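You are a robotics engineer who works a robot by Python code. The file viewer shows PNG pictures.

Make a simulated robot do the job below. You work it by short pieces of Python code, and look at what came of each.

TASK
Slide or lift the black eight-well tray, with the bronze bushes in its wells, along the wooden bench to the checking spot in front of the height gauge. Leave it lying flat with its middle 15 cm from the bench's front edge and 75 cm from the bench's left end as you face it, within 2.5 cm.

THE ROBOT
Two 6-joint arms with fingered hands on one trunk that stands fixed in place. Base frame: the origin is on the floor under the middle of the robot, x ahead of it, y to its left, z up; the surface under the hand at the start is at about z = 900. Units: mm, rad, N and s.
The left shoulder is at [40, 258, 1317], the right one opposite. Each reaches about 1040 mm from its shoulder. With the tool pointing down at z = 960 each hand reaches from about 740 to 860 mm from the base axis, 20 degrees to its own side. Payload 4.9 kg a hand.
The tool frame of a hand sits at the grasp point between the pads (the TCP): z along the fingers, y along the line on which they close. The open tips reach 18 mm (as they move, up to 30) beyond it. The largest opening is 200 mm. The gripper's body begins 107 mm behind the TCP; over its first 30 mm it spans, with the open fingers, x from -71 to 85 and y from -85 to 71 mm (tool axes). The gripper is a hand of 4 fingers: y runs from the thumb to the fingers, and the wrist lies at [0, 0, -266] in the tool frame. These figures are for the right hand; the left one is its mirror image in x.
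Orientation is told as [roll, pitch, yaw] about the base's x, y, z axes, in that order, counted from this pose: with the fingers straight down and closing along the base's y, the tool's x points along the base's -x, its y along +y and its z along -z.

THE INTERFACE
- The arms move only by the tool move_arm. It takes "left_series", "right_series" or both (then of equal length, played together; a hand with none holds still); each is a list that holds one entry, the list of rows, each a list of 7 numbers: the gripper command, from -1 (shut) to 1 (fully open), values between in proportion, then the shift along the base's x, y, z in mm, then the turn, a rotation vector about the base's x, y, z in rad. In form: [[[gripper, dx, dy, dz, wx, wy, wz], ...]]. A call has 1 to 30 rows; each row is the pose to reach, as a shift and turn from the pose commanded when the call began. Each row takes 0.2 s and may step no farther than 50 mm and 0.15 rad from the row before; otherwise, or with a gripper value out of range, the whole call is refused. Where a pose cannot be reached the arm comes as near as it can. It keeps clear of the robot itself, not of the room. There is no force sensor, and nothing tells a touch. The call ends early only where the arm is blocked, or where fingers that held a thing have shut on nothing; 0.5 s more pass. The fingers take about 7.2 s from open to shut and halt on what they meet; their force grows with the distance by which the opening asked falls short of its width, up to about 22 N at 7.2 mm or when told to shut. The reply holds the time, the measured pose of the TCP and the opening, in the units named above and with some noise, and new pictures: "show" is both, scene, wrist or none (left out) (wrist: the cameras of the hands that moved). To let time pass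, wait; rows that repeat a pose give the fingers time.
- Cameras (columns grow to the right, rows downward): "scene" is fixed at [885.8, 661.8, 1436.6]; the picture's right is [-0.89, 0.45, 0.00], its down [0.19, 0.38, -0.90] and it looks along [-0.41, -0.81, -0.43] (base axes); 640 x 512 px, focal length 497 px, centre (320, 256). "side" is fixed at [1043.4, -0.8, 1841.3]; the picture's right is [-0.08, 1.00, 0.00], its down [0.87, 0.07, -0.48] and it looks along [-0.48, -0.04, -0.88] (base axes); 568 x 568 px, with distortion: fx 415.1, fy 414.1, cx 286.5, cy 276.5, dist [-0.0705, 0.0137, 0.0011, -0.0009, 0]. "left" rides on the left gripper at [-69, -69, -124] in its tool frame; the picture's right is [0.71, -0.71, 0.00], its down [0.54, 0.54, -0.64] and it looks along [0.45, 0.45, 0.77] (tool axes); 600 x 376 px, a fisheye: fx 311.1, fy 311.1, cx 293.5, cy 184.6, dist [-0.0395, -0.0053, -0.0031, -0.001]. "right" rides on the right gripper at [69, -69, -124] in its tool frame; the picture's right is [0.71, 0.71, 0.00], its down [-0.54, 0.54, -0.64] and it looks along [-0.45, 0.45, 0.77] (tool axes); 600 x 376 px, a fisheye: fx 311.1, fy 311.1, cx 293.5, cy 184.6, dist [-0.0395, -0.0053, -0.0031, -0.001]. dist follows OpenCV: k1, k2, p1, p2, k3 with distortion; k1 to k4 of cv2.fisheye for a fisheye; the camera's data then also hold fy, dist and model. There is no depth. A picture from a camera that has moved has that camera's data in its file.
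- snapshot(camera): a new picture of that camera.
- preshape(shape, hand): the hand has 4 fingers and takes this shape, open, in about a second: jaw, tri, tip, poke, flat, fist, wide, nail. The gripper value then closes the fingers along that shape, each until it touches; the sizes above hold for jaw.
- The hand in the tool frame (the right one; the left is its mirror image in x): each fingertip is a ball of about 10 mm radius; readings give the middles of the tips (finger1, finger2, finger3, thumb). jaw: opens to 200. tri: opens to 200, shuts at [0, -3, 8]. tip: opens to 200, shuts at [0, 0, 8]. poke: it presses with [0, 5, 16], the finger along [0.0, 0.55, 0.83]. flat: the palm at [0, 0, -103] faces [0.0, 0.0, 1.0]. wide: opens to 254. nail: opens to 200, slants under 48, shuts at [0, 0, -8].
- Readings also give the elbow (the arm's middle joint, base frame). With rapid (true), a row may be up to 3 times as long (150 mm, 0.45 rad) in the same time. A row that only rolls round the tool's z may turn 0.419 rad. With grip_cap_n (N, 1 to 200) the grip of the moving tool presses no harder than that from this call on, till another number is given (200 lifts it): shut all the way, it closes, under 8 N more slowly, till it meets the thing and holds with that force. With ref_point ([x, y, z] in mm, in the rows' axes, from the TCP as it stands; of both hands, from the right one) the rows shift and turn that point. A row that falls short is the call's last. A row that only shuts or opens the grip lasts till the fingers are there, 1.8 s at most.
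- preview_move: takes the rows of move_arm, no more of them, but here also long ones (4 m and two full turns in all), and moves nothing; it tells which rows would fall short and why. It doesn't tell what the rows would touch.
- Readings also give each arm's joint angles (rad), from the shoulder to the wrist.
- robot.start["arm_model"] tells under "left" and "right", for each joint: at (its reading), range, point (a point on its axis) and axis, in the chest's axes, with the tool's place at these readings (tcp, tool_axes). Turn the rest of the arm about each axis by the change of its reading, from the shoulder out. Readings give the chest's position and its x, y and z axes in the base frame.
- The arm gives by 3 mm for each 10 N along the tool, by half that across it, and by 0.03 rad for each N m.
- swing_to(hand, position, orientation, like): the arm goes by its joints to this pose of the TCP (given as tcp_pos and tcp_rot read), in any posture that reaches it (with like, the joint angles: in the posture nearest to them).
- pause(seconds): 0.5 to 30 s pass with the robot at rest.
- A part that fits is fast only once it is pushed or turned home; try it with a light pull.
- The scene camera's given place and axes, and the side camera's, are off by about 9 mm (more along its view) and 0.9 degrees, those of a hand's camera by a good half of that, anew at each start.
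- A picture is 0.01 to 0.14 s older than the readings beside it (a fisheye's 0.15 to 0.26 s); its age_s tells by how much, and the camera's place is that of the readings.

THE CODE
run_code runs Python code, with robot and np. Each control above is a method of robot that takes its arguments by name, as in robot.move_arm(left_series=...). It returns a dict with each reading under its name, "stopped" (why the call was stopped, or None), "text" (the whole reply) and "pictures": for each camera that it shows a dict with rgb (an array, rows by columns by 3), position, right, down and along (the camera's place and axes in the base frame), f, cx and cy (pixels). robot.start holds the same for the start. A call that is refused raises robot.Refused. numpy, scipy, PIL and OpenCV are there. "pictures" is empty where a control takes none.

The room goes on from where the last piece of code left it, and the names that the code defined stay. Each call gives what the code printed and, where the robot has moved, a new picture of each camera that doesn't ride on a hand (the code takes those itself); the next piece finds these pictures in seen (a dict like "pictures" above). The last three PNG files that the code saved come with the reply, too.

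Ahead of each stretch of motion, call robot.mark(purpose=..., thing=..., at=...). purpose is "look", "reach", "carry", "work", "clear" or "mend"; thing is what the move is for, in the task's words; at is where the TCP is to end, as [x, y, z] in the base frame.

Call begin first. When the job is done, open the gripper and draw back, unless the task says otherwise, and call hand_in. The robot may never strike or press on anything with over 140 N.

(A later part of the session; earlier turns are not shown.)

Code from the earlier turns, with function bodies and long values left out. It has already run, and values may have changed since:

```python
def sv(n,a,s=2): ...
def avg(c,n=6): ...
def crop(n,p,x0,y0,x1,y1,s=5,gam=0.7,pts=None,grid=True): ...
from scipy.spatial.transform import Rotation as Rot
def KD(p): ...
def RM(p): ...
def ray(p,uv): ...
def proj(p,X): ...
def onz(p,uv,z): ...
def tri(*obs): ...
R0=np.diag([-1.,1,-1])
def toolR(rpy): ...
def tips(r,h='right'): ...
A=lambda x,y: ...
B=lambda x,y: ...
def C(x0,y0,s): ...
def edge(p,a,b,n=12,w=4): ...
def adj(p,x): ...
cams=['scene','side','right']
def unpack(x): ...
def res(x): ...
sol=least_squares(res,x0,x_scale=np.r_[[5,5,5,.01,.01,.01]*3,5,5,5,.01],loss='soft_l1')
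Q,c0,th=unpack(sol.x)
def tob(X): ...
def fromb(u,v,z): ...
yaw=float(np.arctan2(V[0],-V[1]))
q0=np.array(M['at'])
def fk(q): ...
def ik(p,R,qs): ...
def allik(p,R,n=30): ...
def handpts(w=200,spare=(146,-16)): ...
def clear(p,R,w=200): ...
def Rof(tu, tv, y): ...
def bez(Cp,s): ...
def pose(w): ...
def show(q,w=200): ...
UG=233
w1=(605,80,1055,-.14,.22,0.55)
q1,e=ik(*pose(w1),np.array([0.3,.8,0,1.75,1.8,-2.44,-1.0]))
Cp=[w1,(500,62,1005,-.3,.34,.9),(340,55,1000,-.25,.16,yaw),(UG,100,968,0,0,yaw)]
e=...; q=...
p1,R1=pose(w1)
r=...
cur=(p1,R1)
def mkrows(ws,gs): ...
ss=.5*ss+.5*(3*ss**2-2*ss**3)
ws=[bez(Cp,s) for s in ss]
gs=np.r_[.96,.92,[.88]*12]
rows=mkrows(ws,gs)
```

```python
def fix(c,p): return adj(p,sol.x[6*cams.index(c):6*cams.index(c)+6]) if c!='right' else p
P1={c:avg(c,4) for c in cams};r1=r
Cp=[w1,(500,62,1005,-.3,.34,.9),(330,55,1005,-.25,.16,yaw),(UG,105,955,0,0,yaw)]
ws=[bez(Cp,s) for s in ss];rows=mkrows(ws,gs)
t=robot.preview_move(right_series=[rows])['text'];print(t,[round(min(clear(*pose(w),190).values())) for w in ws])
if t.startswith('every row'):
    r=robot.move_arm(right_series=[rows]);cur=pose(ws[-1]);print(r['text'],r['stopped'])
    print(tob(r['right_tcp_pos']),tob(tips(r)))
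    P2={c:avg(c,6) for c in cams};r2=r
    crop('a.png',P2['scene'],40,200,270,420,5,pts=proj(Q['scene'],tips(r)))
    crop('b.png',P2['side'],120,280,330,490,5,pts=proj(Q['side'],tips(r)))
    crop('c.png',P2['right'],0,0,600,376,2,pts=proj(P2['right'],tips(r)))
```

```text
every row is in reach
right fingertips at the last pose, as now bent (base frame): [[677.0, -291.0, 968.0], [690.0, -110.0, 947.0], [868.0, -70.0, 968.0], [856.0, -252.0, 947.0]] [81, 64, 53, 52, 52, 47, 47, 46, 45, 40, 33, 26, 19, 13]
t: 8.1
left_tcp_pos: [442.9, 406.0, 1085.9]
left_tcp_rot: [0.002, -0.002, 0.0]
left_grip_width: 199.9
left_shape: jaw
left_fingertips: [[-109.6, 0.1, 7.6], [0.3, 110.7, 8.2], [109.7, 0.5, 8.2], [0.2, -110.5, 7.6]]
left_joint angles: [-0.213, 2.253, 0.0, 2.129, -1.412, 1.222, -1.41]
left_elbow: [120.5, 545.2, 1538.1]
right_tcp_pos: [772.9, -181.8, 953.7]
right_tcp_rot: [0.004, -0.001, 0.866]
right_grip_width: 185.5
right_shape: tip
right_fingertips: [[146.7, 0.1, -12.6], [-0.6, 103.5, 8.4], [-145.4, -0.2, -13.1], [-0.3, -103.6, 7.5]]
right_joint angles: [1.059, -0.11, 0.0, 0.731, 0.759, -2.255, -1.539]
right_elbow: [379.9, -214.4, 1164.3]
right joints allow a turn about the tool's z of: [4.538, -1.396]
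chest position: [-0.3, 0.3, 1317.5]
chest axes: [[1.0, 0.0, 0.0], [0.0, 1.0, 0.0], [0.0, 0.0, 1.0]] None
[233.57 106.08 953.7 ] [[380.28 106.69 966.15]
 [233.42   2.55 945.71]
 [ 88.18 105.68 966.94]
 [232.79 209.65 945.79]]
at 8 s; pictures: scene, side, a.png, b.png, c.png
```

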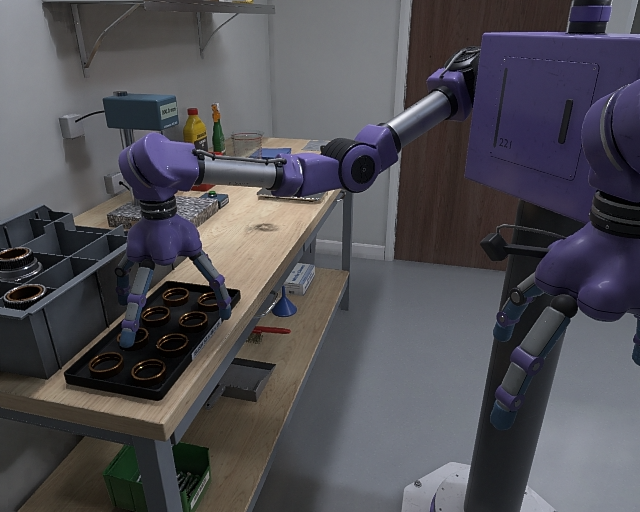

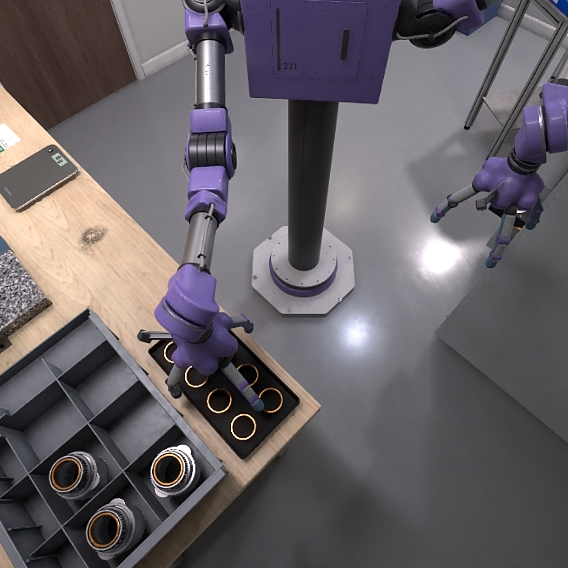

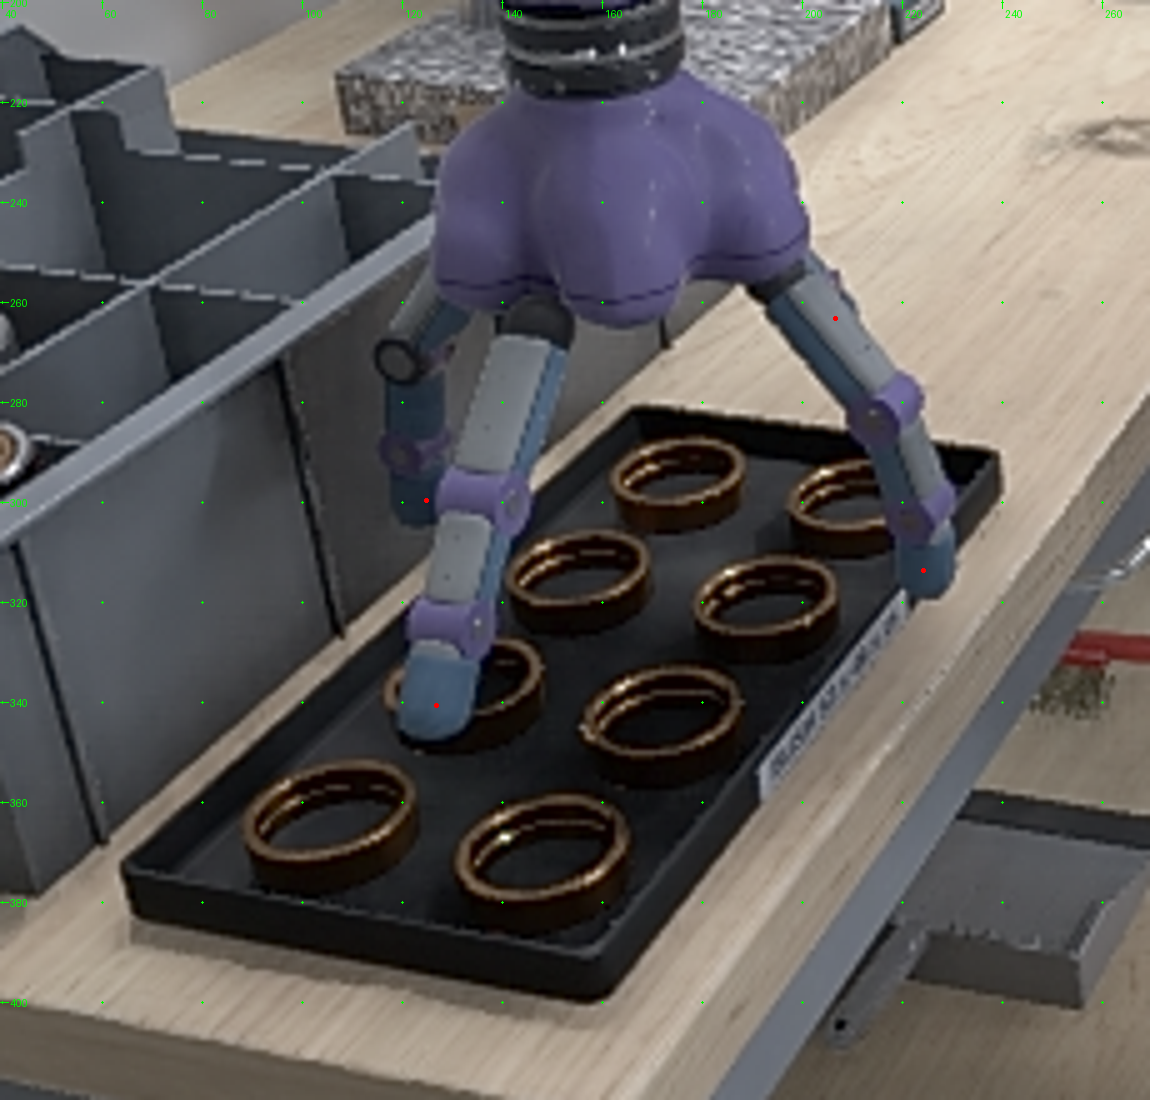

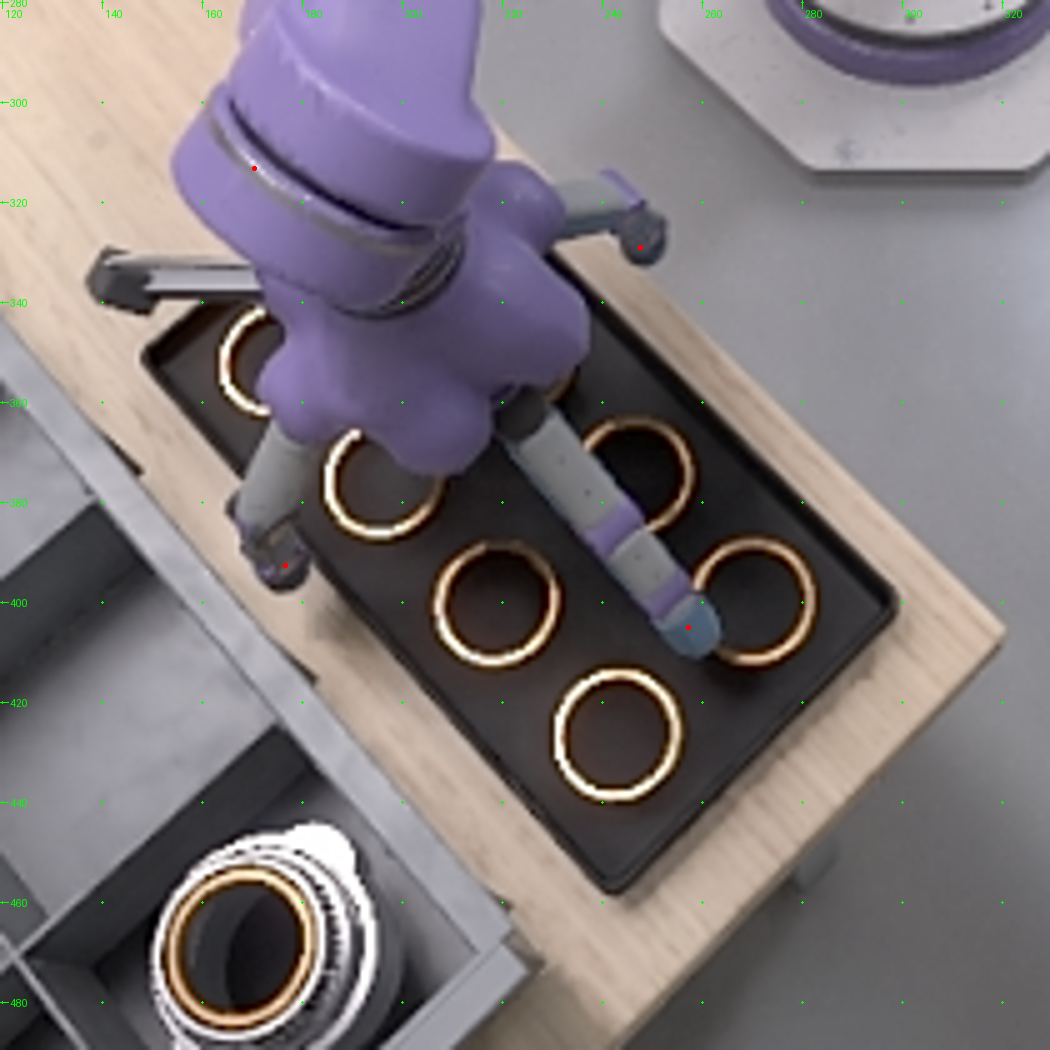

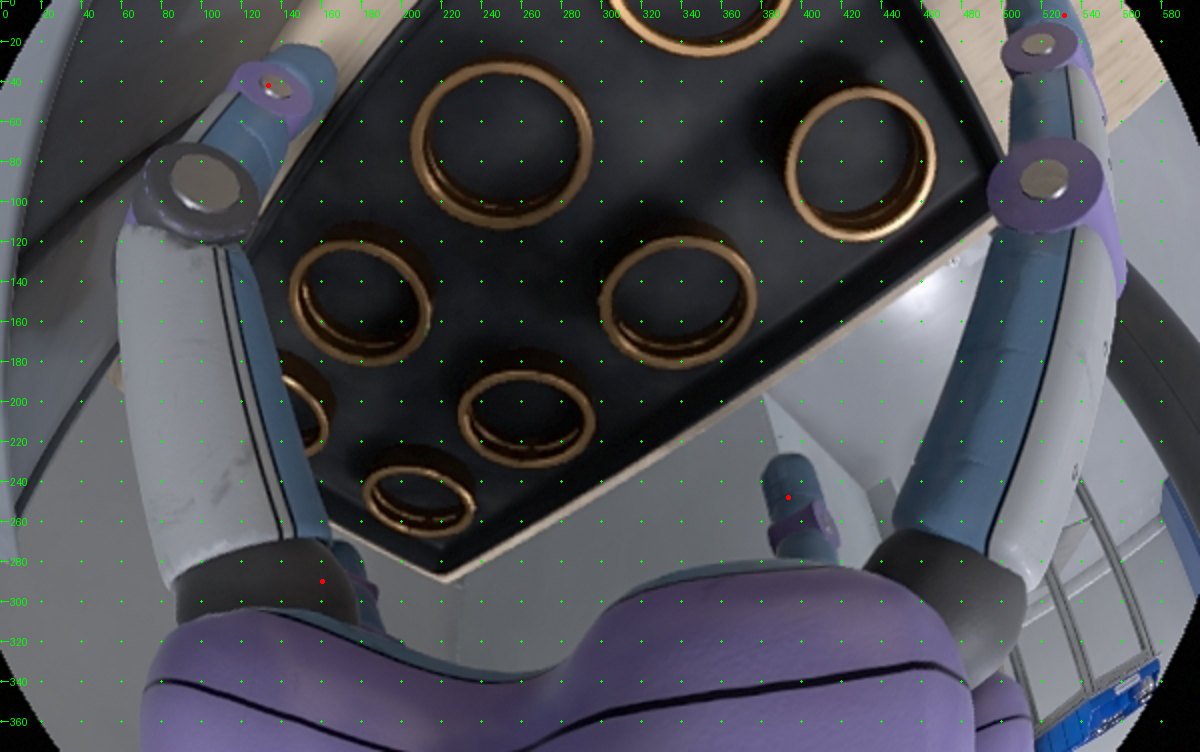

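```python
ws=[(UG,110,948,0,0,yaw),(UG,112.5,938,0,0,yaw),(UG,112.5,928,0,0,yaw),(UG,112.5,921,0,0,yaw)]
r=robot.move_arm(right_series=[mkrows(ws,[.88]*4)]);cur=pose(ws[-1]);print(r['stopped'],tob(r['right_tcp_pos']),r['right_tcp_rot'],tob(tips(r)),r['right_fingertips'])
ft=np.array(r['right_fingertips'])
if r['stopped'] is None and r['right_tcp_pos'][2]<922 and ft[[1,3],2].min()>6:
    r=robot.move_arm(right_series=[[[.6,0,0,0,0,0,0]]],grip_cap_n=18);print(r['stopped'],r['right_grip_width'],tob(r['right_tcp_pos']),r['right_tcp_rot'],tob(tips(r)),r['right_fingertips'])
P3={c:avg(c,4) for c in cams};r3=r
crop('a.png',P3['scene'],40,200,270,420,5,pts=proj(Q['scene'],tips(r)))
crop('b.png',P3['side'],120,280,330,490,5,pts=proj(Q['side'],tips(r)))
crop('c.png',P3['right'],0,0,600,376,2)
```

```text
None [233.   110.74 921.5 ] [0.004, -0.001, 0.866] [[379.71 111.35 933.95]
 [232.86   7.2  913.51]
 [ 87.61 110.34 934.74]
 [232.23 214.3  913.59]] [[146.7, 0.1, -12.6], [-0.6, 103.5, 8.4], [-145.4, -0.2, -13.1], [-0.3, -103.6, 7.5]]
None 172.6 [232.9  112.23 922.2 ] [0.003, 0.005, 0.863] [[370.97 112.56 929.49]
 [232.59  18.1  912.88]
 [101.09 111.94 923.84]
 [232.61 206.1  912.32]] [[138.1, -0.1, -6.6], [-0.5, 94.1, 9.6], [-131.8, 0.1, -2.3], [-0.2, -93.9, 9.6]]
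at 11 s; pictures: scene, side, a.png, b.png, c.png
```

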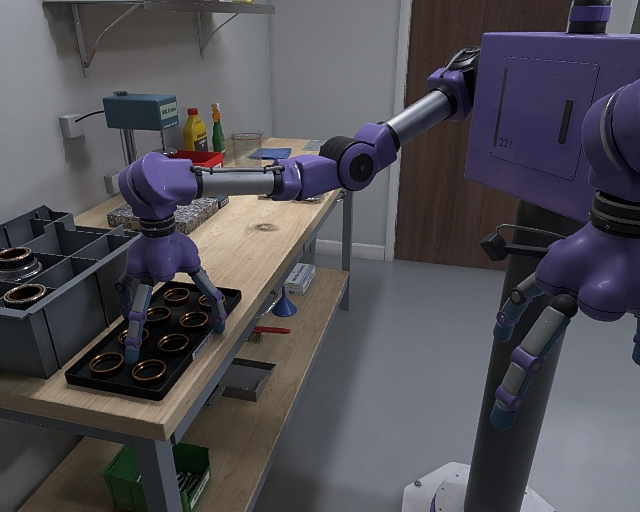

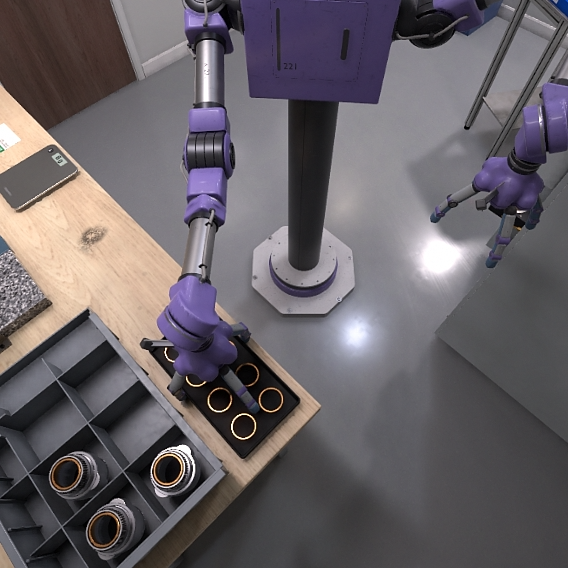

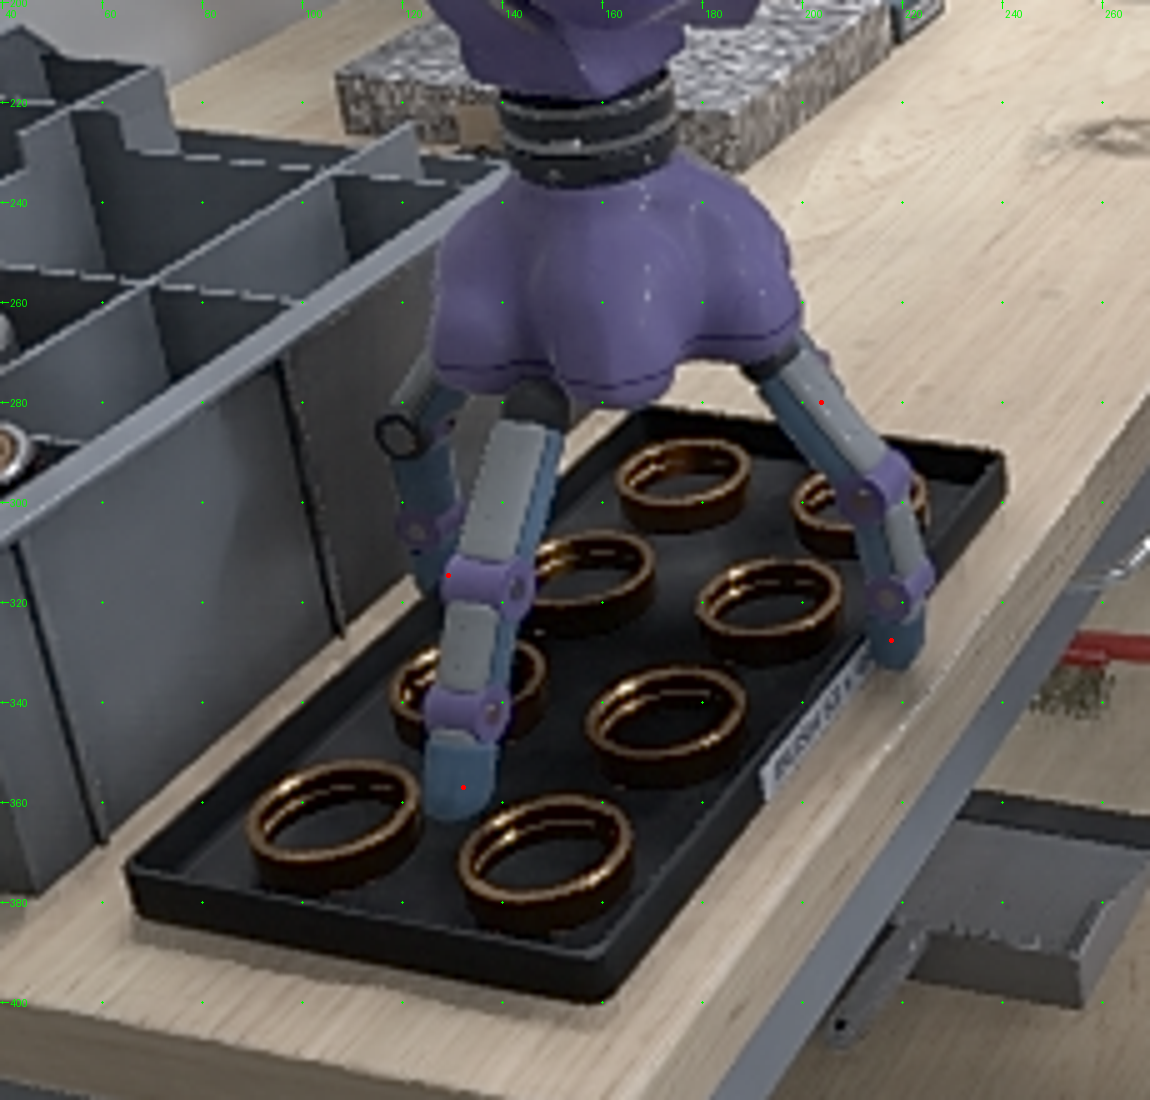

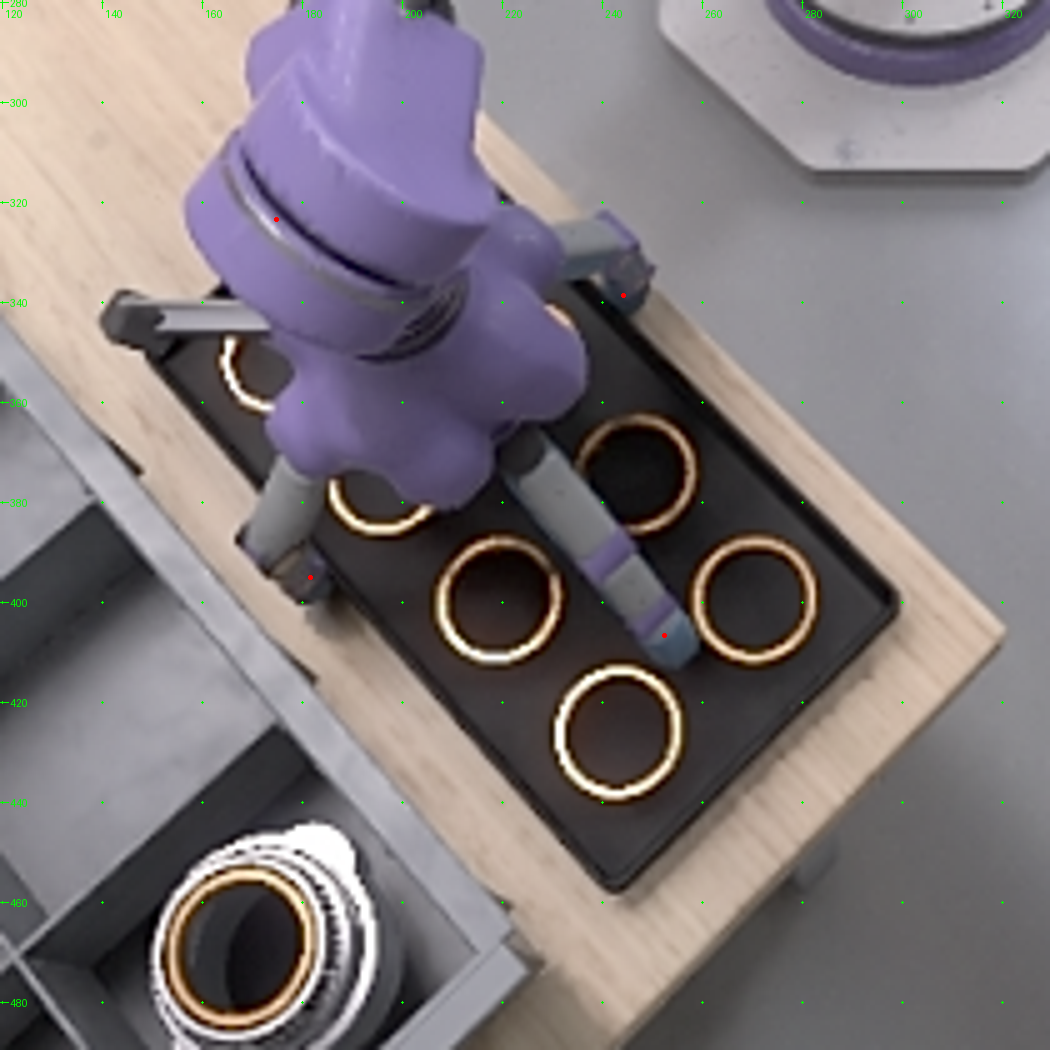

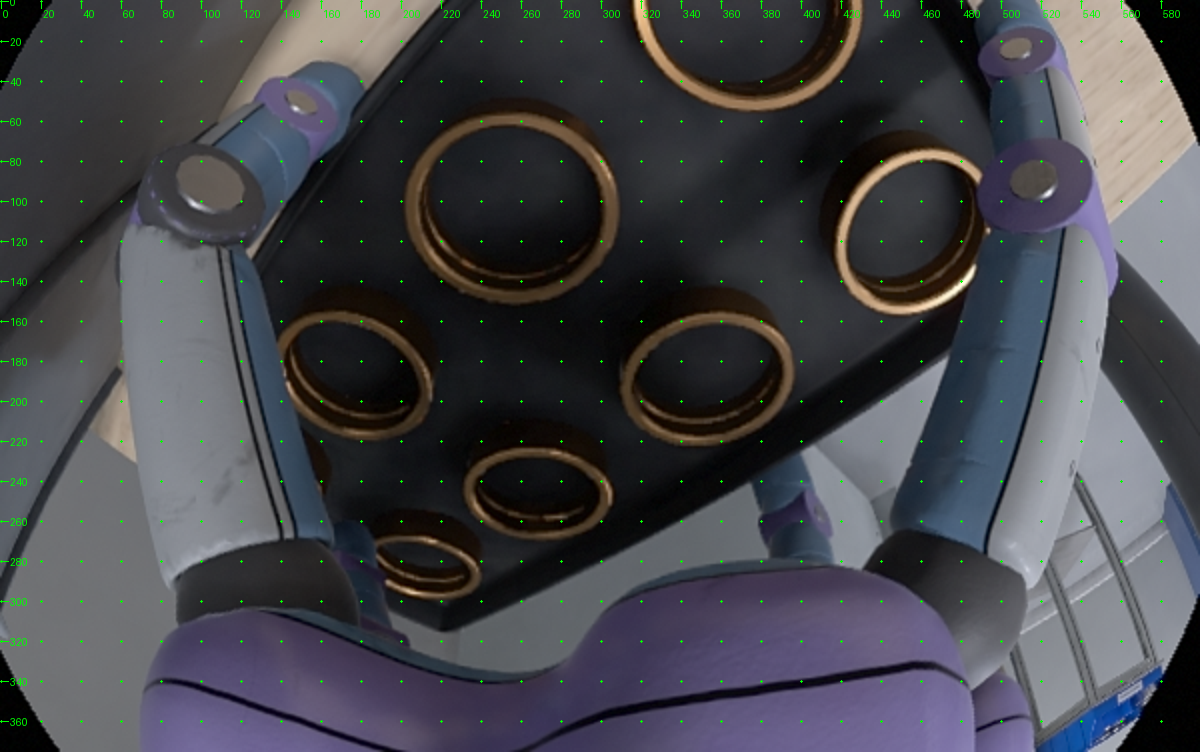

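```python
from scipy.interpolate import PchipInterpolator
vel=np.r_[.2,.45,.7,.9,[1]*18,.92,.82,.7,.56,.42,.3,.2,.1];s=np.cumsum(vel)/vel.sum()
us=UG+(779-UG)*s
fv=PchipInterpolator([UG,400,560,660,745,779],[112.5,111.5,112,120,136,150.5])
ws=[(u,float(fv(u)),921,.035*np.clip((u-450)/280,0,1),0,yaw) for u in us]
q=np.array(r['right_joint angles']);qs=[]
for w in ws:
    q,e=ik(*pose(w),q);qs.append(np.r_[w[:2],q,e])
qs=np.array(qs);print(qs)
rows=mkrows(ws,[.6]*30);print(robot.preview_move(right_series=[rows])['text'])
```

```text
[[237.5  112.45   1.05  -0.1    0.     0.67   0.69  -2.13  -1.62   0.  ]
 [247.62 112.35   1.01  -0.09   0.     0.74   0.72  -2.18  -1.6    0.  ]
 [263.37 112.2    0.96  -0.07   0.     0.83   0.76  -2.25  -1.57   0.  ]
 [283.62 112.02   0.9   -0.05   0.     0.94   0.83  -2.33  -1.54   0.  ]
 [306.11 111.85   0.85  -0.03   0.     1.04   0.9   -2.41  -1.5    0.  ]
 [328.61 111.71   0.8   -0.     0.     1.12   0.97  -2.49  -1.46   0.  ]
 [351.11 111.6    0.75   0.03   0.     1.2    1.05  -2.56  -1.42   0.  ]
 [373.61 111.53   0.71   0.06   0.     1.27   1.14  -2.62  -1.37   0.  ]
 [396.1  111.5    0.67   0.1    0.     1.33   1.23  -2.69  -1.32   0.  ]
 [418.6  111.51   0.64   0.14   0.     1.39   1.32  -2.75  -1.27   0.  ]
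 [441.1  111.53   0.6    0.19   0.     1.45   1.42  -2.81  -1.21   0.  ]
 [463.59 111.58   0.56   0.23   0.     1.49   1.52  -2.86  -1.16   0.  ]
 [486.09 111.64   0.52   0.29   0.     1.54   1.58  -2.86  -1.15   2.92]
 [508.59 111.72   0.49   0.35   0.     1.58   1.64  -2.86  -1.13   4.2 ]
 [531.08 111.83   0.45   0.41   0.     1.62   1.71  -2.86  -1.12   3.78]
 [553.58 111.96   0.42   0.47   0.     1.65   1.77  -2.86  -1.1    1.7 ]
 [576.08 112.38   0.38   0.53   0.     1.68   1.81  -2.83  -1.11   0.  ]
 [598.57 113.71   0.34   0.61   0.     1.7    1.81  -2.75  -1.17   0.  ]
 [621.07 115.72   0.3    0.68   0.     1.72   1.81  -2.66  -1.23   0.  ]
 [643.57 118.13   0.25   0.77   0.     1.73   1.81  -2.56  -1.29   0.  ]
 [666.07 120.72   0.21   0.85   0.     1.74   1.81  -2.45  -1.36   0.  ]
 [688.56 123.87   0.15   0.95   0.     1.74   1.82  -2.33  -1.43   0.  ]
 [709.26 127.56   0.1    1.04   0.     1.74   1.82  -2.22  -1.5    0.  ]
 [727.71 131.57   0.04   1.12   0.     1.73   1.83  -2.11  -1.57   0.  ]
 [743.45 135.58  -0.01   1.2    0.     1.72   1.85  -2.01  -1.63   0.  ]
 [756.05 139.79  -0.06   1.27   0.     1.71   1.86  -1.92  -1.68   0.  ]
 [765.5  143.92  -0.09   1.31   0.     1.69   1.87  -1.86  -1.72   0.  ]
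 [772.25 147.17  -0.12   1.35   0.     1.68   1.88  -1.82  -1.75   0.  ]
 [776.75 149.39  -0.14   1.37   0.     1.67   1.89  -1.79  -1.77   0.  ]
 [779.   150.5   -0.14   1.38   0.     1.67   1.89  -1.77  -1.78   0.  ]]
right hand would fall short: row 13, 14, 15 (row 13: joint 5 at its end (1 is at the shoulder); short by 12.0 mm and 0.0 rad; another posture of the arm reaches the last pose)
right fingertips at the last pose, as now bent (base frame): [[362.0, -728.0, 933.0], [380.0, -564.0, 912.0], [537.0, -524.0, 919.0], [523.0, -686.0, 912.0]]
at 11 s; pictures: scene, side
```

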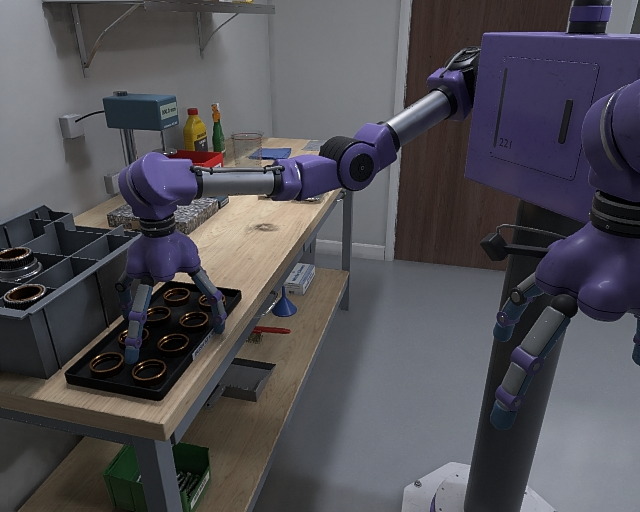

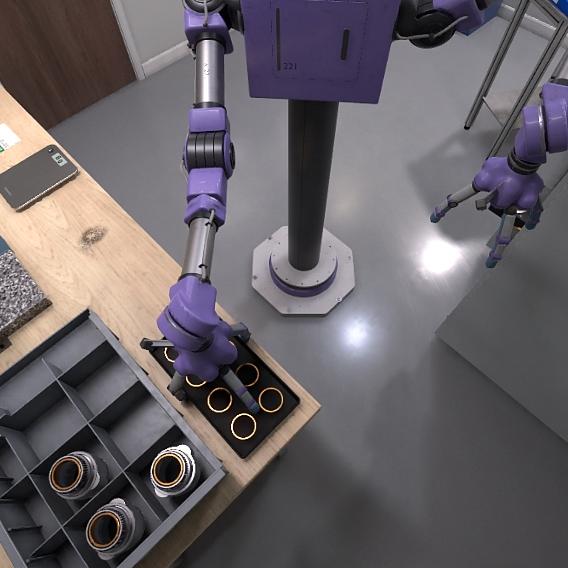

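```python
fv=PchipInterpolator([UG,450,560,660,745,779],[112.5,114,117,124,136,150.5])
for tvm in [0,.012,.02,.03]:
    ftv=PchipInterpolator([UG,330,480,560,690,780],[0,0,tvm,tvm,0,0]);ftu=PchipInterpolator([UG,580,750,780],[0,0,.035,.035])
    ws=[(u,float(fv(u)),920.7,float(ftu(u)),float(ftv(u)),yaw) for u in us]
    q=np.array(r['right_joint angles']);qs=[]
    for w in ws:
        q,e=ik(*pose(w),q);qs.append(np.r_[w[:2],q,e])
    qs=np.array(qs);print(tvm,qs[:,7].min(),qs[:,-1].max())
    rows=mkrows(ws,[.6]*30);print(robot.preview_move(right_series=[rows])['text'])
```

```text
0 -2.8623399999999997 1.4502064941409325
every row is in reach
right fingertips at the last pose, as now bent (base frame): [[362.0, -728.0, 933.0], [380.0, -564.0, 912.0], [537.0, -524.0, 919.0], [523.0, -686.0, 912.0]]
0.012 -2.861893904738039 1.5453533045554508e-10
every row is in reach
right fingertips at the last pose, as now bent (base frame): [[362.0, -728.0, 933.0], [380.0, -564.0, 912.0], [537.0, -524.0, 919.0], [523.0, -686.0, 912.0]]
0.02 -2.8473152813124067 1.0657259286960622e-11
every row is in reach
right fingertips at the last pose, as now bent (base frame): [[362.0, -728.0, 933.0], [380.0, -564.0, 912.0], [537.0, -524.0, 919.0], [523.0, -686.0, 912.0]]
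0.03 -2.8298032212555424 1.0985639664742664e-10
every row is in reach
right fingertips at the last pose, as now bent (base frame): [[362.0, -728.0, 933.0], [380.0, -564.0, 912.0], [537.0, -524.0, 919.0], [523.0, -686.0, 912.0]]
at 11 s; pictures: scene, side
```

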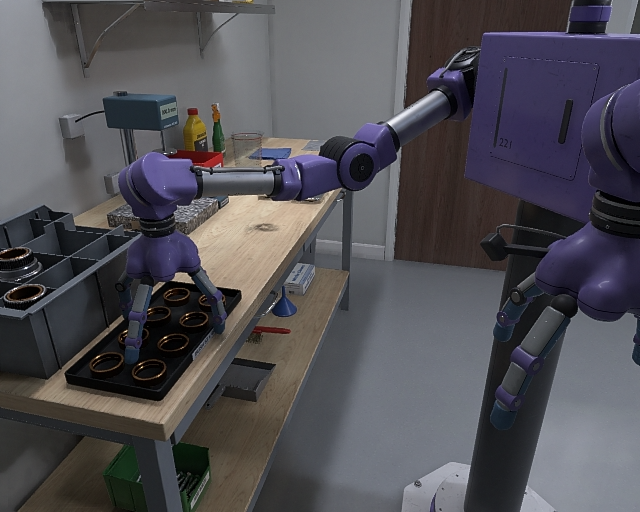

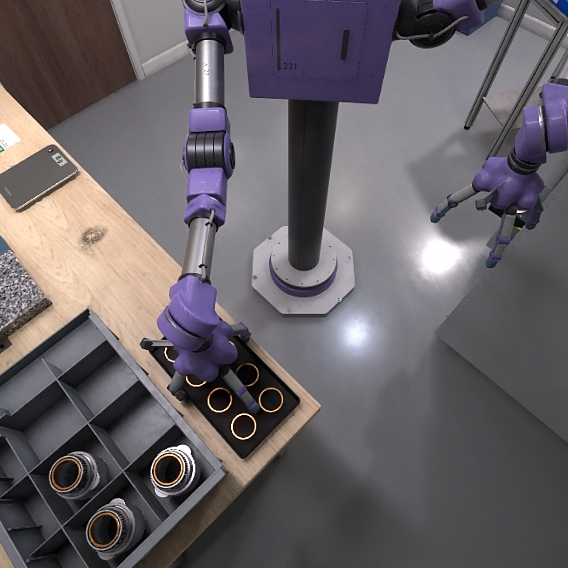

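```python
tvm=.02
ftv=PchipInterpolator([UG,330,480,560,690,780],[0,0,tvm,tvm,0,0])
ws=[(u,float(fv(u)),921,float(ftu(u)),float(ftv(u)),yaw) for u in us]
robot.mark(purpose='carry',thing='black eight-well tray',at=pose(ws[-1])[0].tolist())
r=robot.move_arm(right_series=[mkrows(ws,[.6]*30)]);cur=pose(ws[-1]);wl=ws[-1]
print(r['text'],r['stopped'],tob(r['right_tcp_pos']),tob(tips(r)))
P4={c:avg(c,6) for c in cams};r4=r
tc=np.array([fromb(750+a,150+b,920) for a in(-165,165) for b in (-87,87)]+[fromb(750+a,150+b,917.5) for a in(-117,-39,39,117) for b in (-40,40)])
crop('a.png',P4['scene'],160,130,340,290,6,pts=proj(Q['scene'],tc))
crop('b.png',P4['side'],0,150,180,330,6,pts=proj(Q['side'],tc))
crop('c.png',P4['right'],0,0,600,376,2)
```

```text
t: 17.4
left_tcp_pos: [442.9, 406.0, 1085.9]
left_tcp_rot: [0.002, -0.002, 0.0]
left_grip_width: 199.9
left_shape: jaw
left_fingertips: [[-109.6, 0.1, 7.6], [0.3, 110.7, 8.2], [109.7, 0.5, 8.2], [0.2, -110.5, 7.6]]
left_joint angles: [-0.213, 2.253, 0.0, 2.129, -1.412, 1.222, -1.41]
left_elbow: [120.5, 545.2, 1538.1]
right_tcp_pos: [451.6, -622.3, 921.1]
right_tcp_rot: [0.001, 0.03, 0.866]
right_grip_width: 176.9
right_shape: tip
right_fingertips: [[132.7, 0.5, -4.1], [1.3, 94.0, 9.0], [-116.1, 0.0, 6.1], [-0.2, -93.9, 9.6]]
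right_joint angles: [-0.145, 1.384, 0.0, 1.67, 1.901, -1.772, -1.785]
right_elbow: [60.8, -625.3, 1242.4]
right joints allow a turn about the tool's z of: [4.712, -1.222]
chest position: [-0.3, 0.4, 1317.5]
chest axes: [[1.0, 0.0, 0.0], [0.0, 1.0, -0.0001], [0.0, 0.0001, 1.0]] None [777.09 149.17 921.1 ] [[909.61 149.27 929.18]
 [779.08  55.17 912.24]
 [661.23 148.64 911.52]
 [776.76 243.06 911.4 ]]
at 17 s; pictures: scene, side, a.png, b.png, c.png
```

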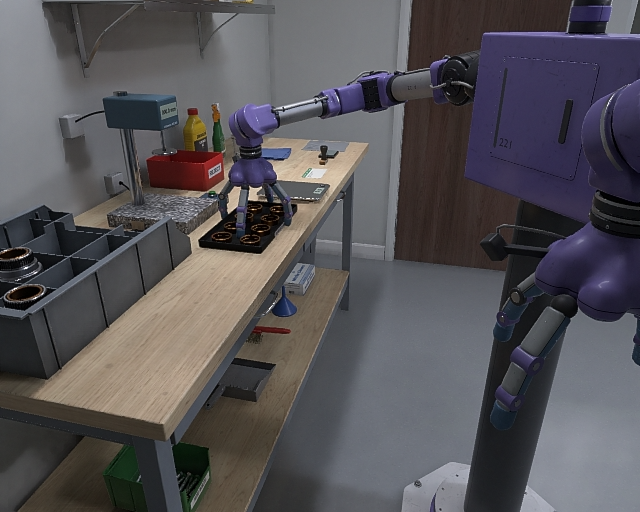

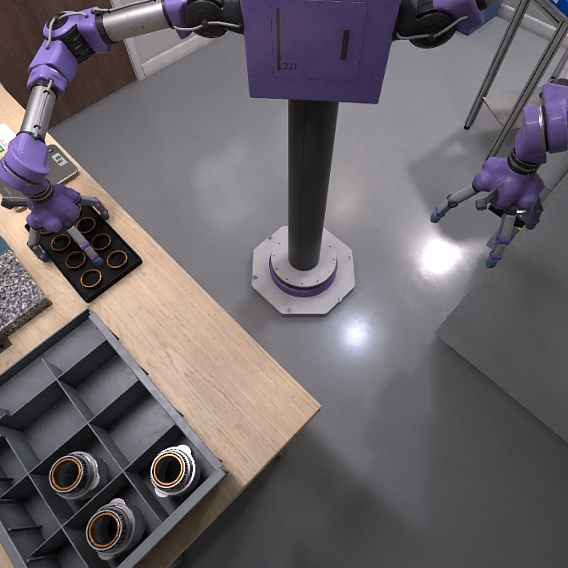

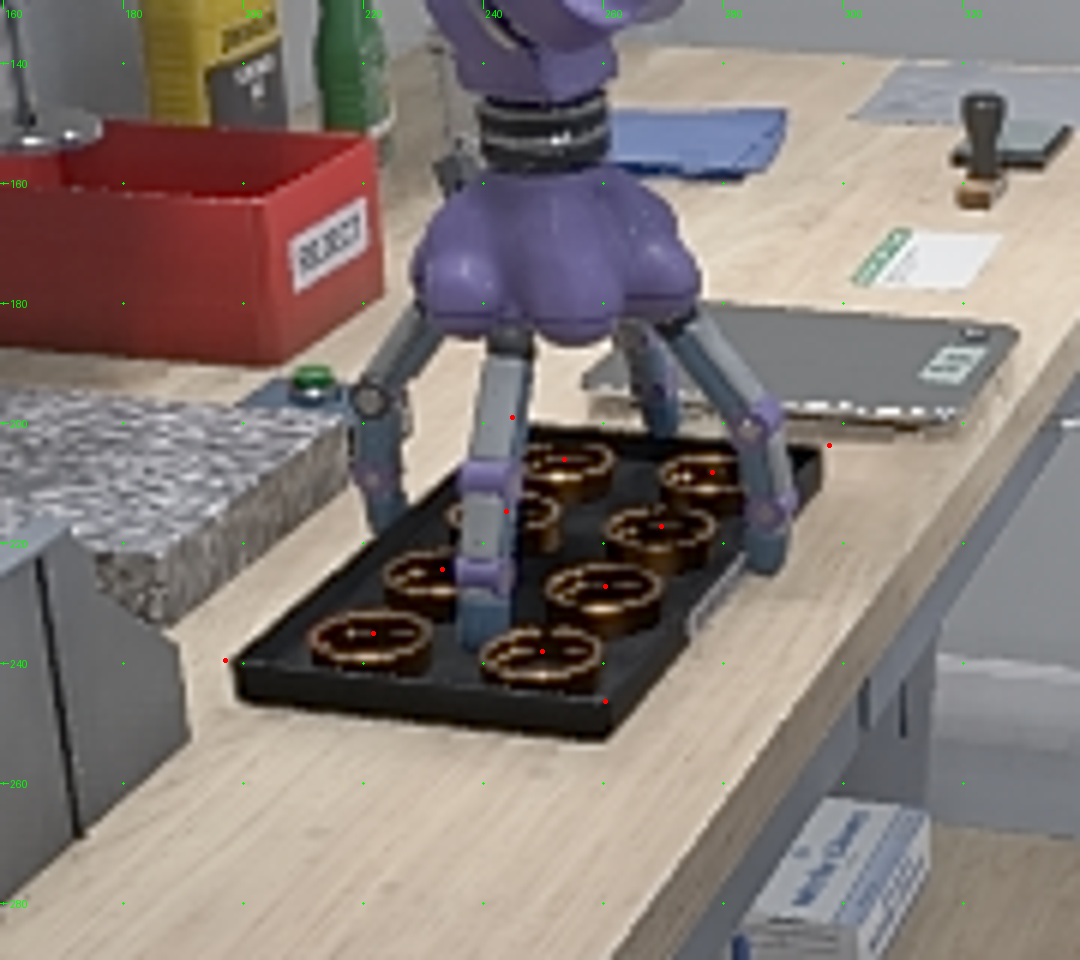

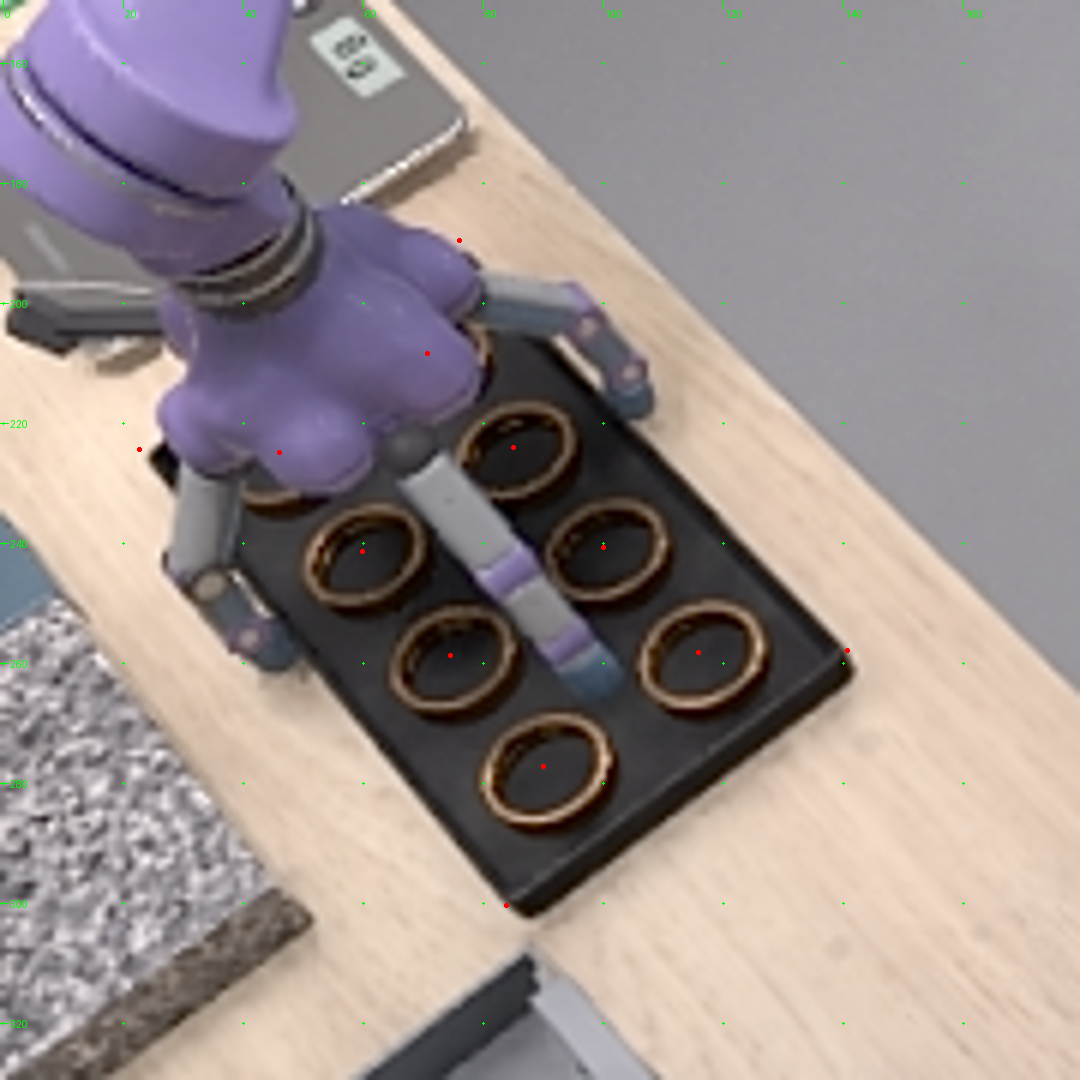

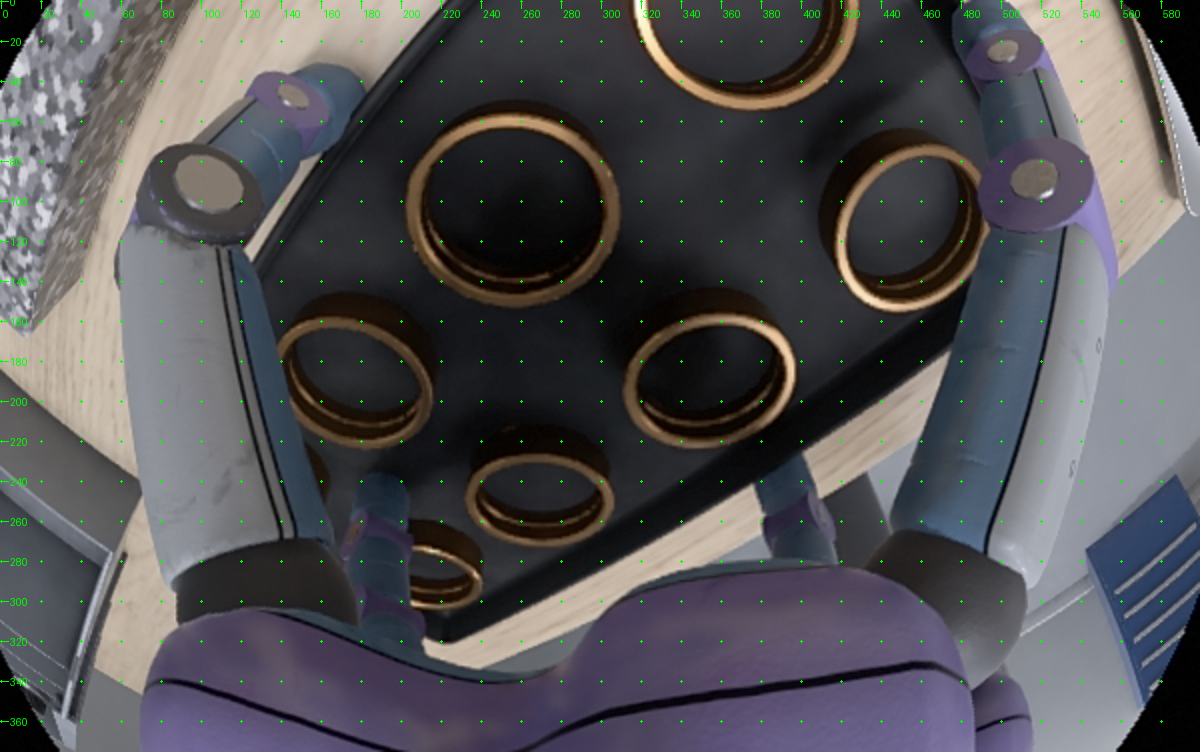

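```python
ws=[wl,(778,150.5,935,.035,0,yaw),(773,150.5,962,.035,0,yaw),(762,149,1000,.035,0,yaw),(749,146,1038,.035,0,yaw),(742,144,1060,.035,0,yaw)]
q=np.array(r['right_joint angles']);es=[]
for w in ws:
    q,e=ik(*pose(w),q);es.append(e);print(round(e,1),end='');show(q)
rows=mkrows(ws,[1]*len(ws));t=robot.preview_move(right_series=[rows])['text'];print(t)
if t.startswith('every row') and max(es)<1:
    robot.mark(purpose='clear',thing='black eight-well tray',at=pose(ws[-1])[0].tolist())
    r=robot.move_arm(right_series=[rows]);cur=pose(ws[-1]);print(r['stopped'],r['right_grip_width'],tob(r['right_tcp_pos']),tob(tips(r)))
    P5={c:avg(c,6) for c in cams}
    crop('a.png',P5['scene'],160,130,340,290,6,pts=proj(Q['scene'],tc))
    crop('b.png',P5['side'],0,150,180,330,6,pts=proj(Q['side'],tc))
    crop('c.png',P5['right'],0,0,600,376,2)
```

```text
0.0   [779. 150. 921.] [ 0.03 -0.  ] [-0.14  1.38  0.    1.67  1.89 -1.77 -1.78] [('bench', 5), ('gran', 31)] [1032. -145. 1243.]
0.0   [778. 150. 935.] [ 0.03 -0.  ] [-0.17  1.45  0.    1.68  1.94 -1.73 -1.78] [('bench', 19), ('gran', 31)] [1034. -141. 1266.]
0.6   [773. 151. 962.] [ 0.04 -0.  ] [-0.21  1.57  0.    1.7   2.02 -1.66 -1.79] [('gran', 33), ('bench', 46)] [1031. -133. 1311.]
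0.4   [ 762.  149. 1000.] [ 0.04 -0.  ] [-0.12  1.57  0.    1.72  2.08 -1.78 -1.72] [('gran', 57), ('gauge', 71)] [1031. -133. 1313.]
0.0   [ 749.  146. 1038.] [ 0.03 -0.  ] [-0.16  1.73  0.    1.74  2.2  -1.7  -1.74] [('gauge', 74), ('gran', 91)] [1021. -129. 1371.]
0.0   [ 742.  144. 1060.] [ 0.03 -0.  ] [-0.15  1.8   0.    1.75  2.26 -1.69 -1.74] [('gauge', 76), ('crate', 96)] [1015. -129. 1395.]
every row is in reach
right fingertips at the last pose, as now bent (base frame): [[384.0, -693.0, 1069.0], [398.0, -532.0, 1051.0], [546.0, -505.0, 1050.0], [542.0, -654.0, 1051.0]]
None 199.4 [ 742.44  142.09 1058.7 ] [[ 888.09  141.88 1077.01]
 [ 742.99   32.28 1050.82]
 [ 596.27  141.56 1066.79]
 [ 742.67  250.88 1049.99]]
at 20 s; pictures: scene, side, a.png, b.png, c.png
```

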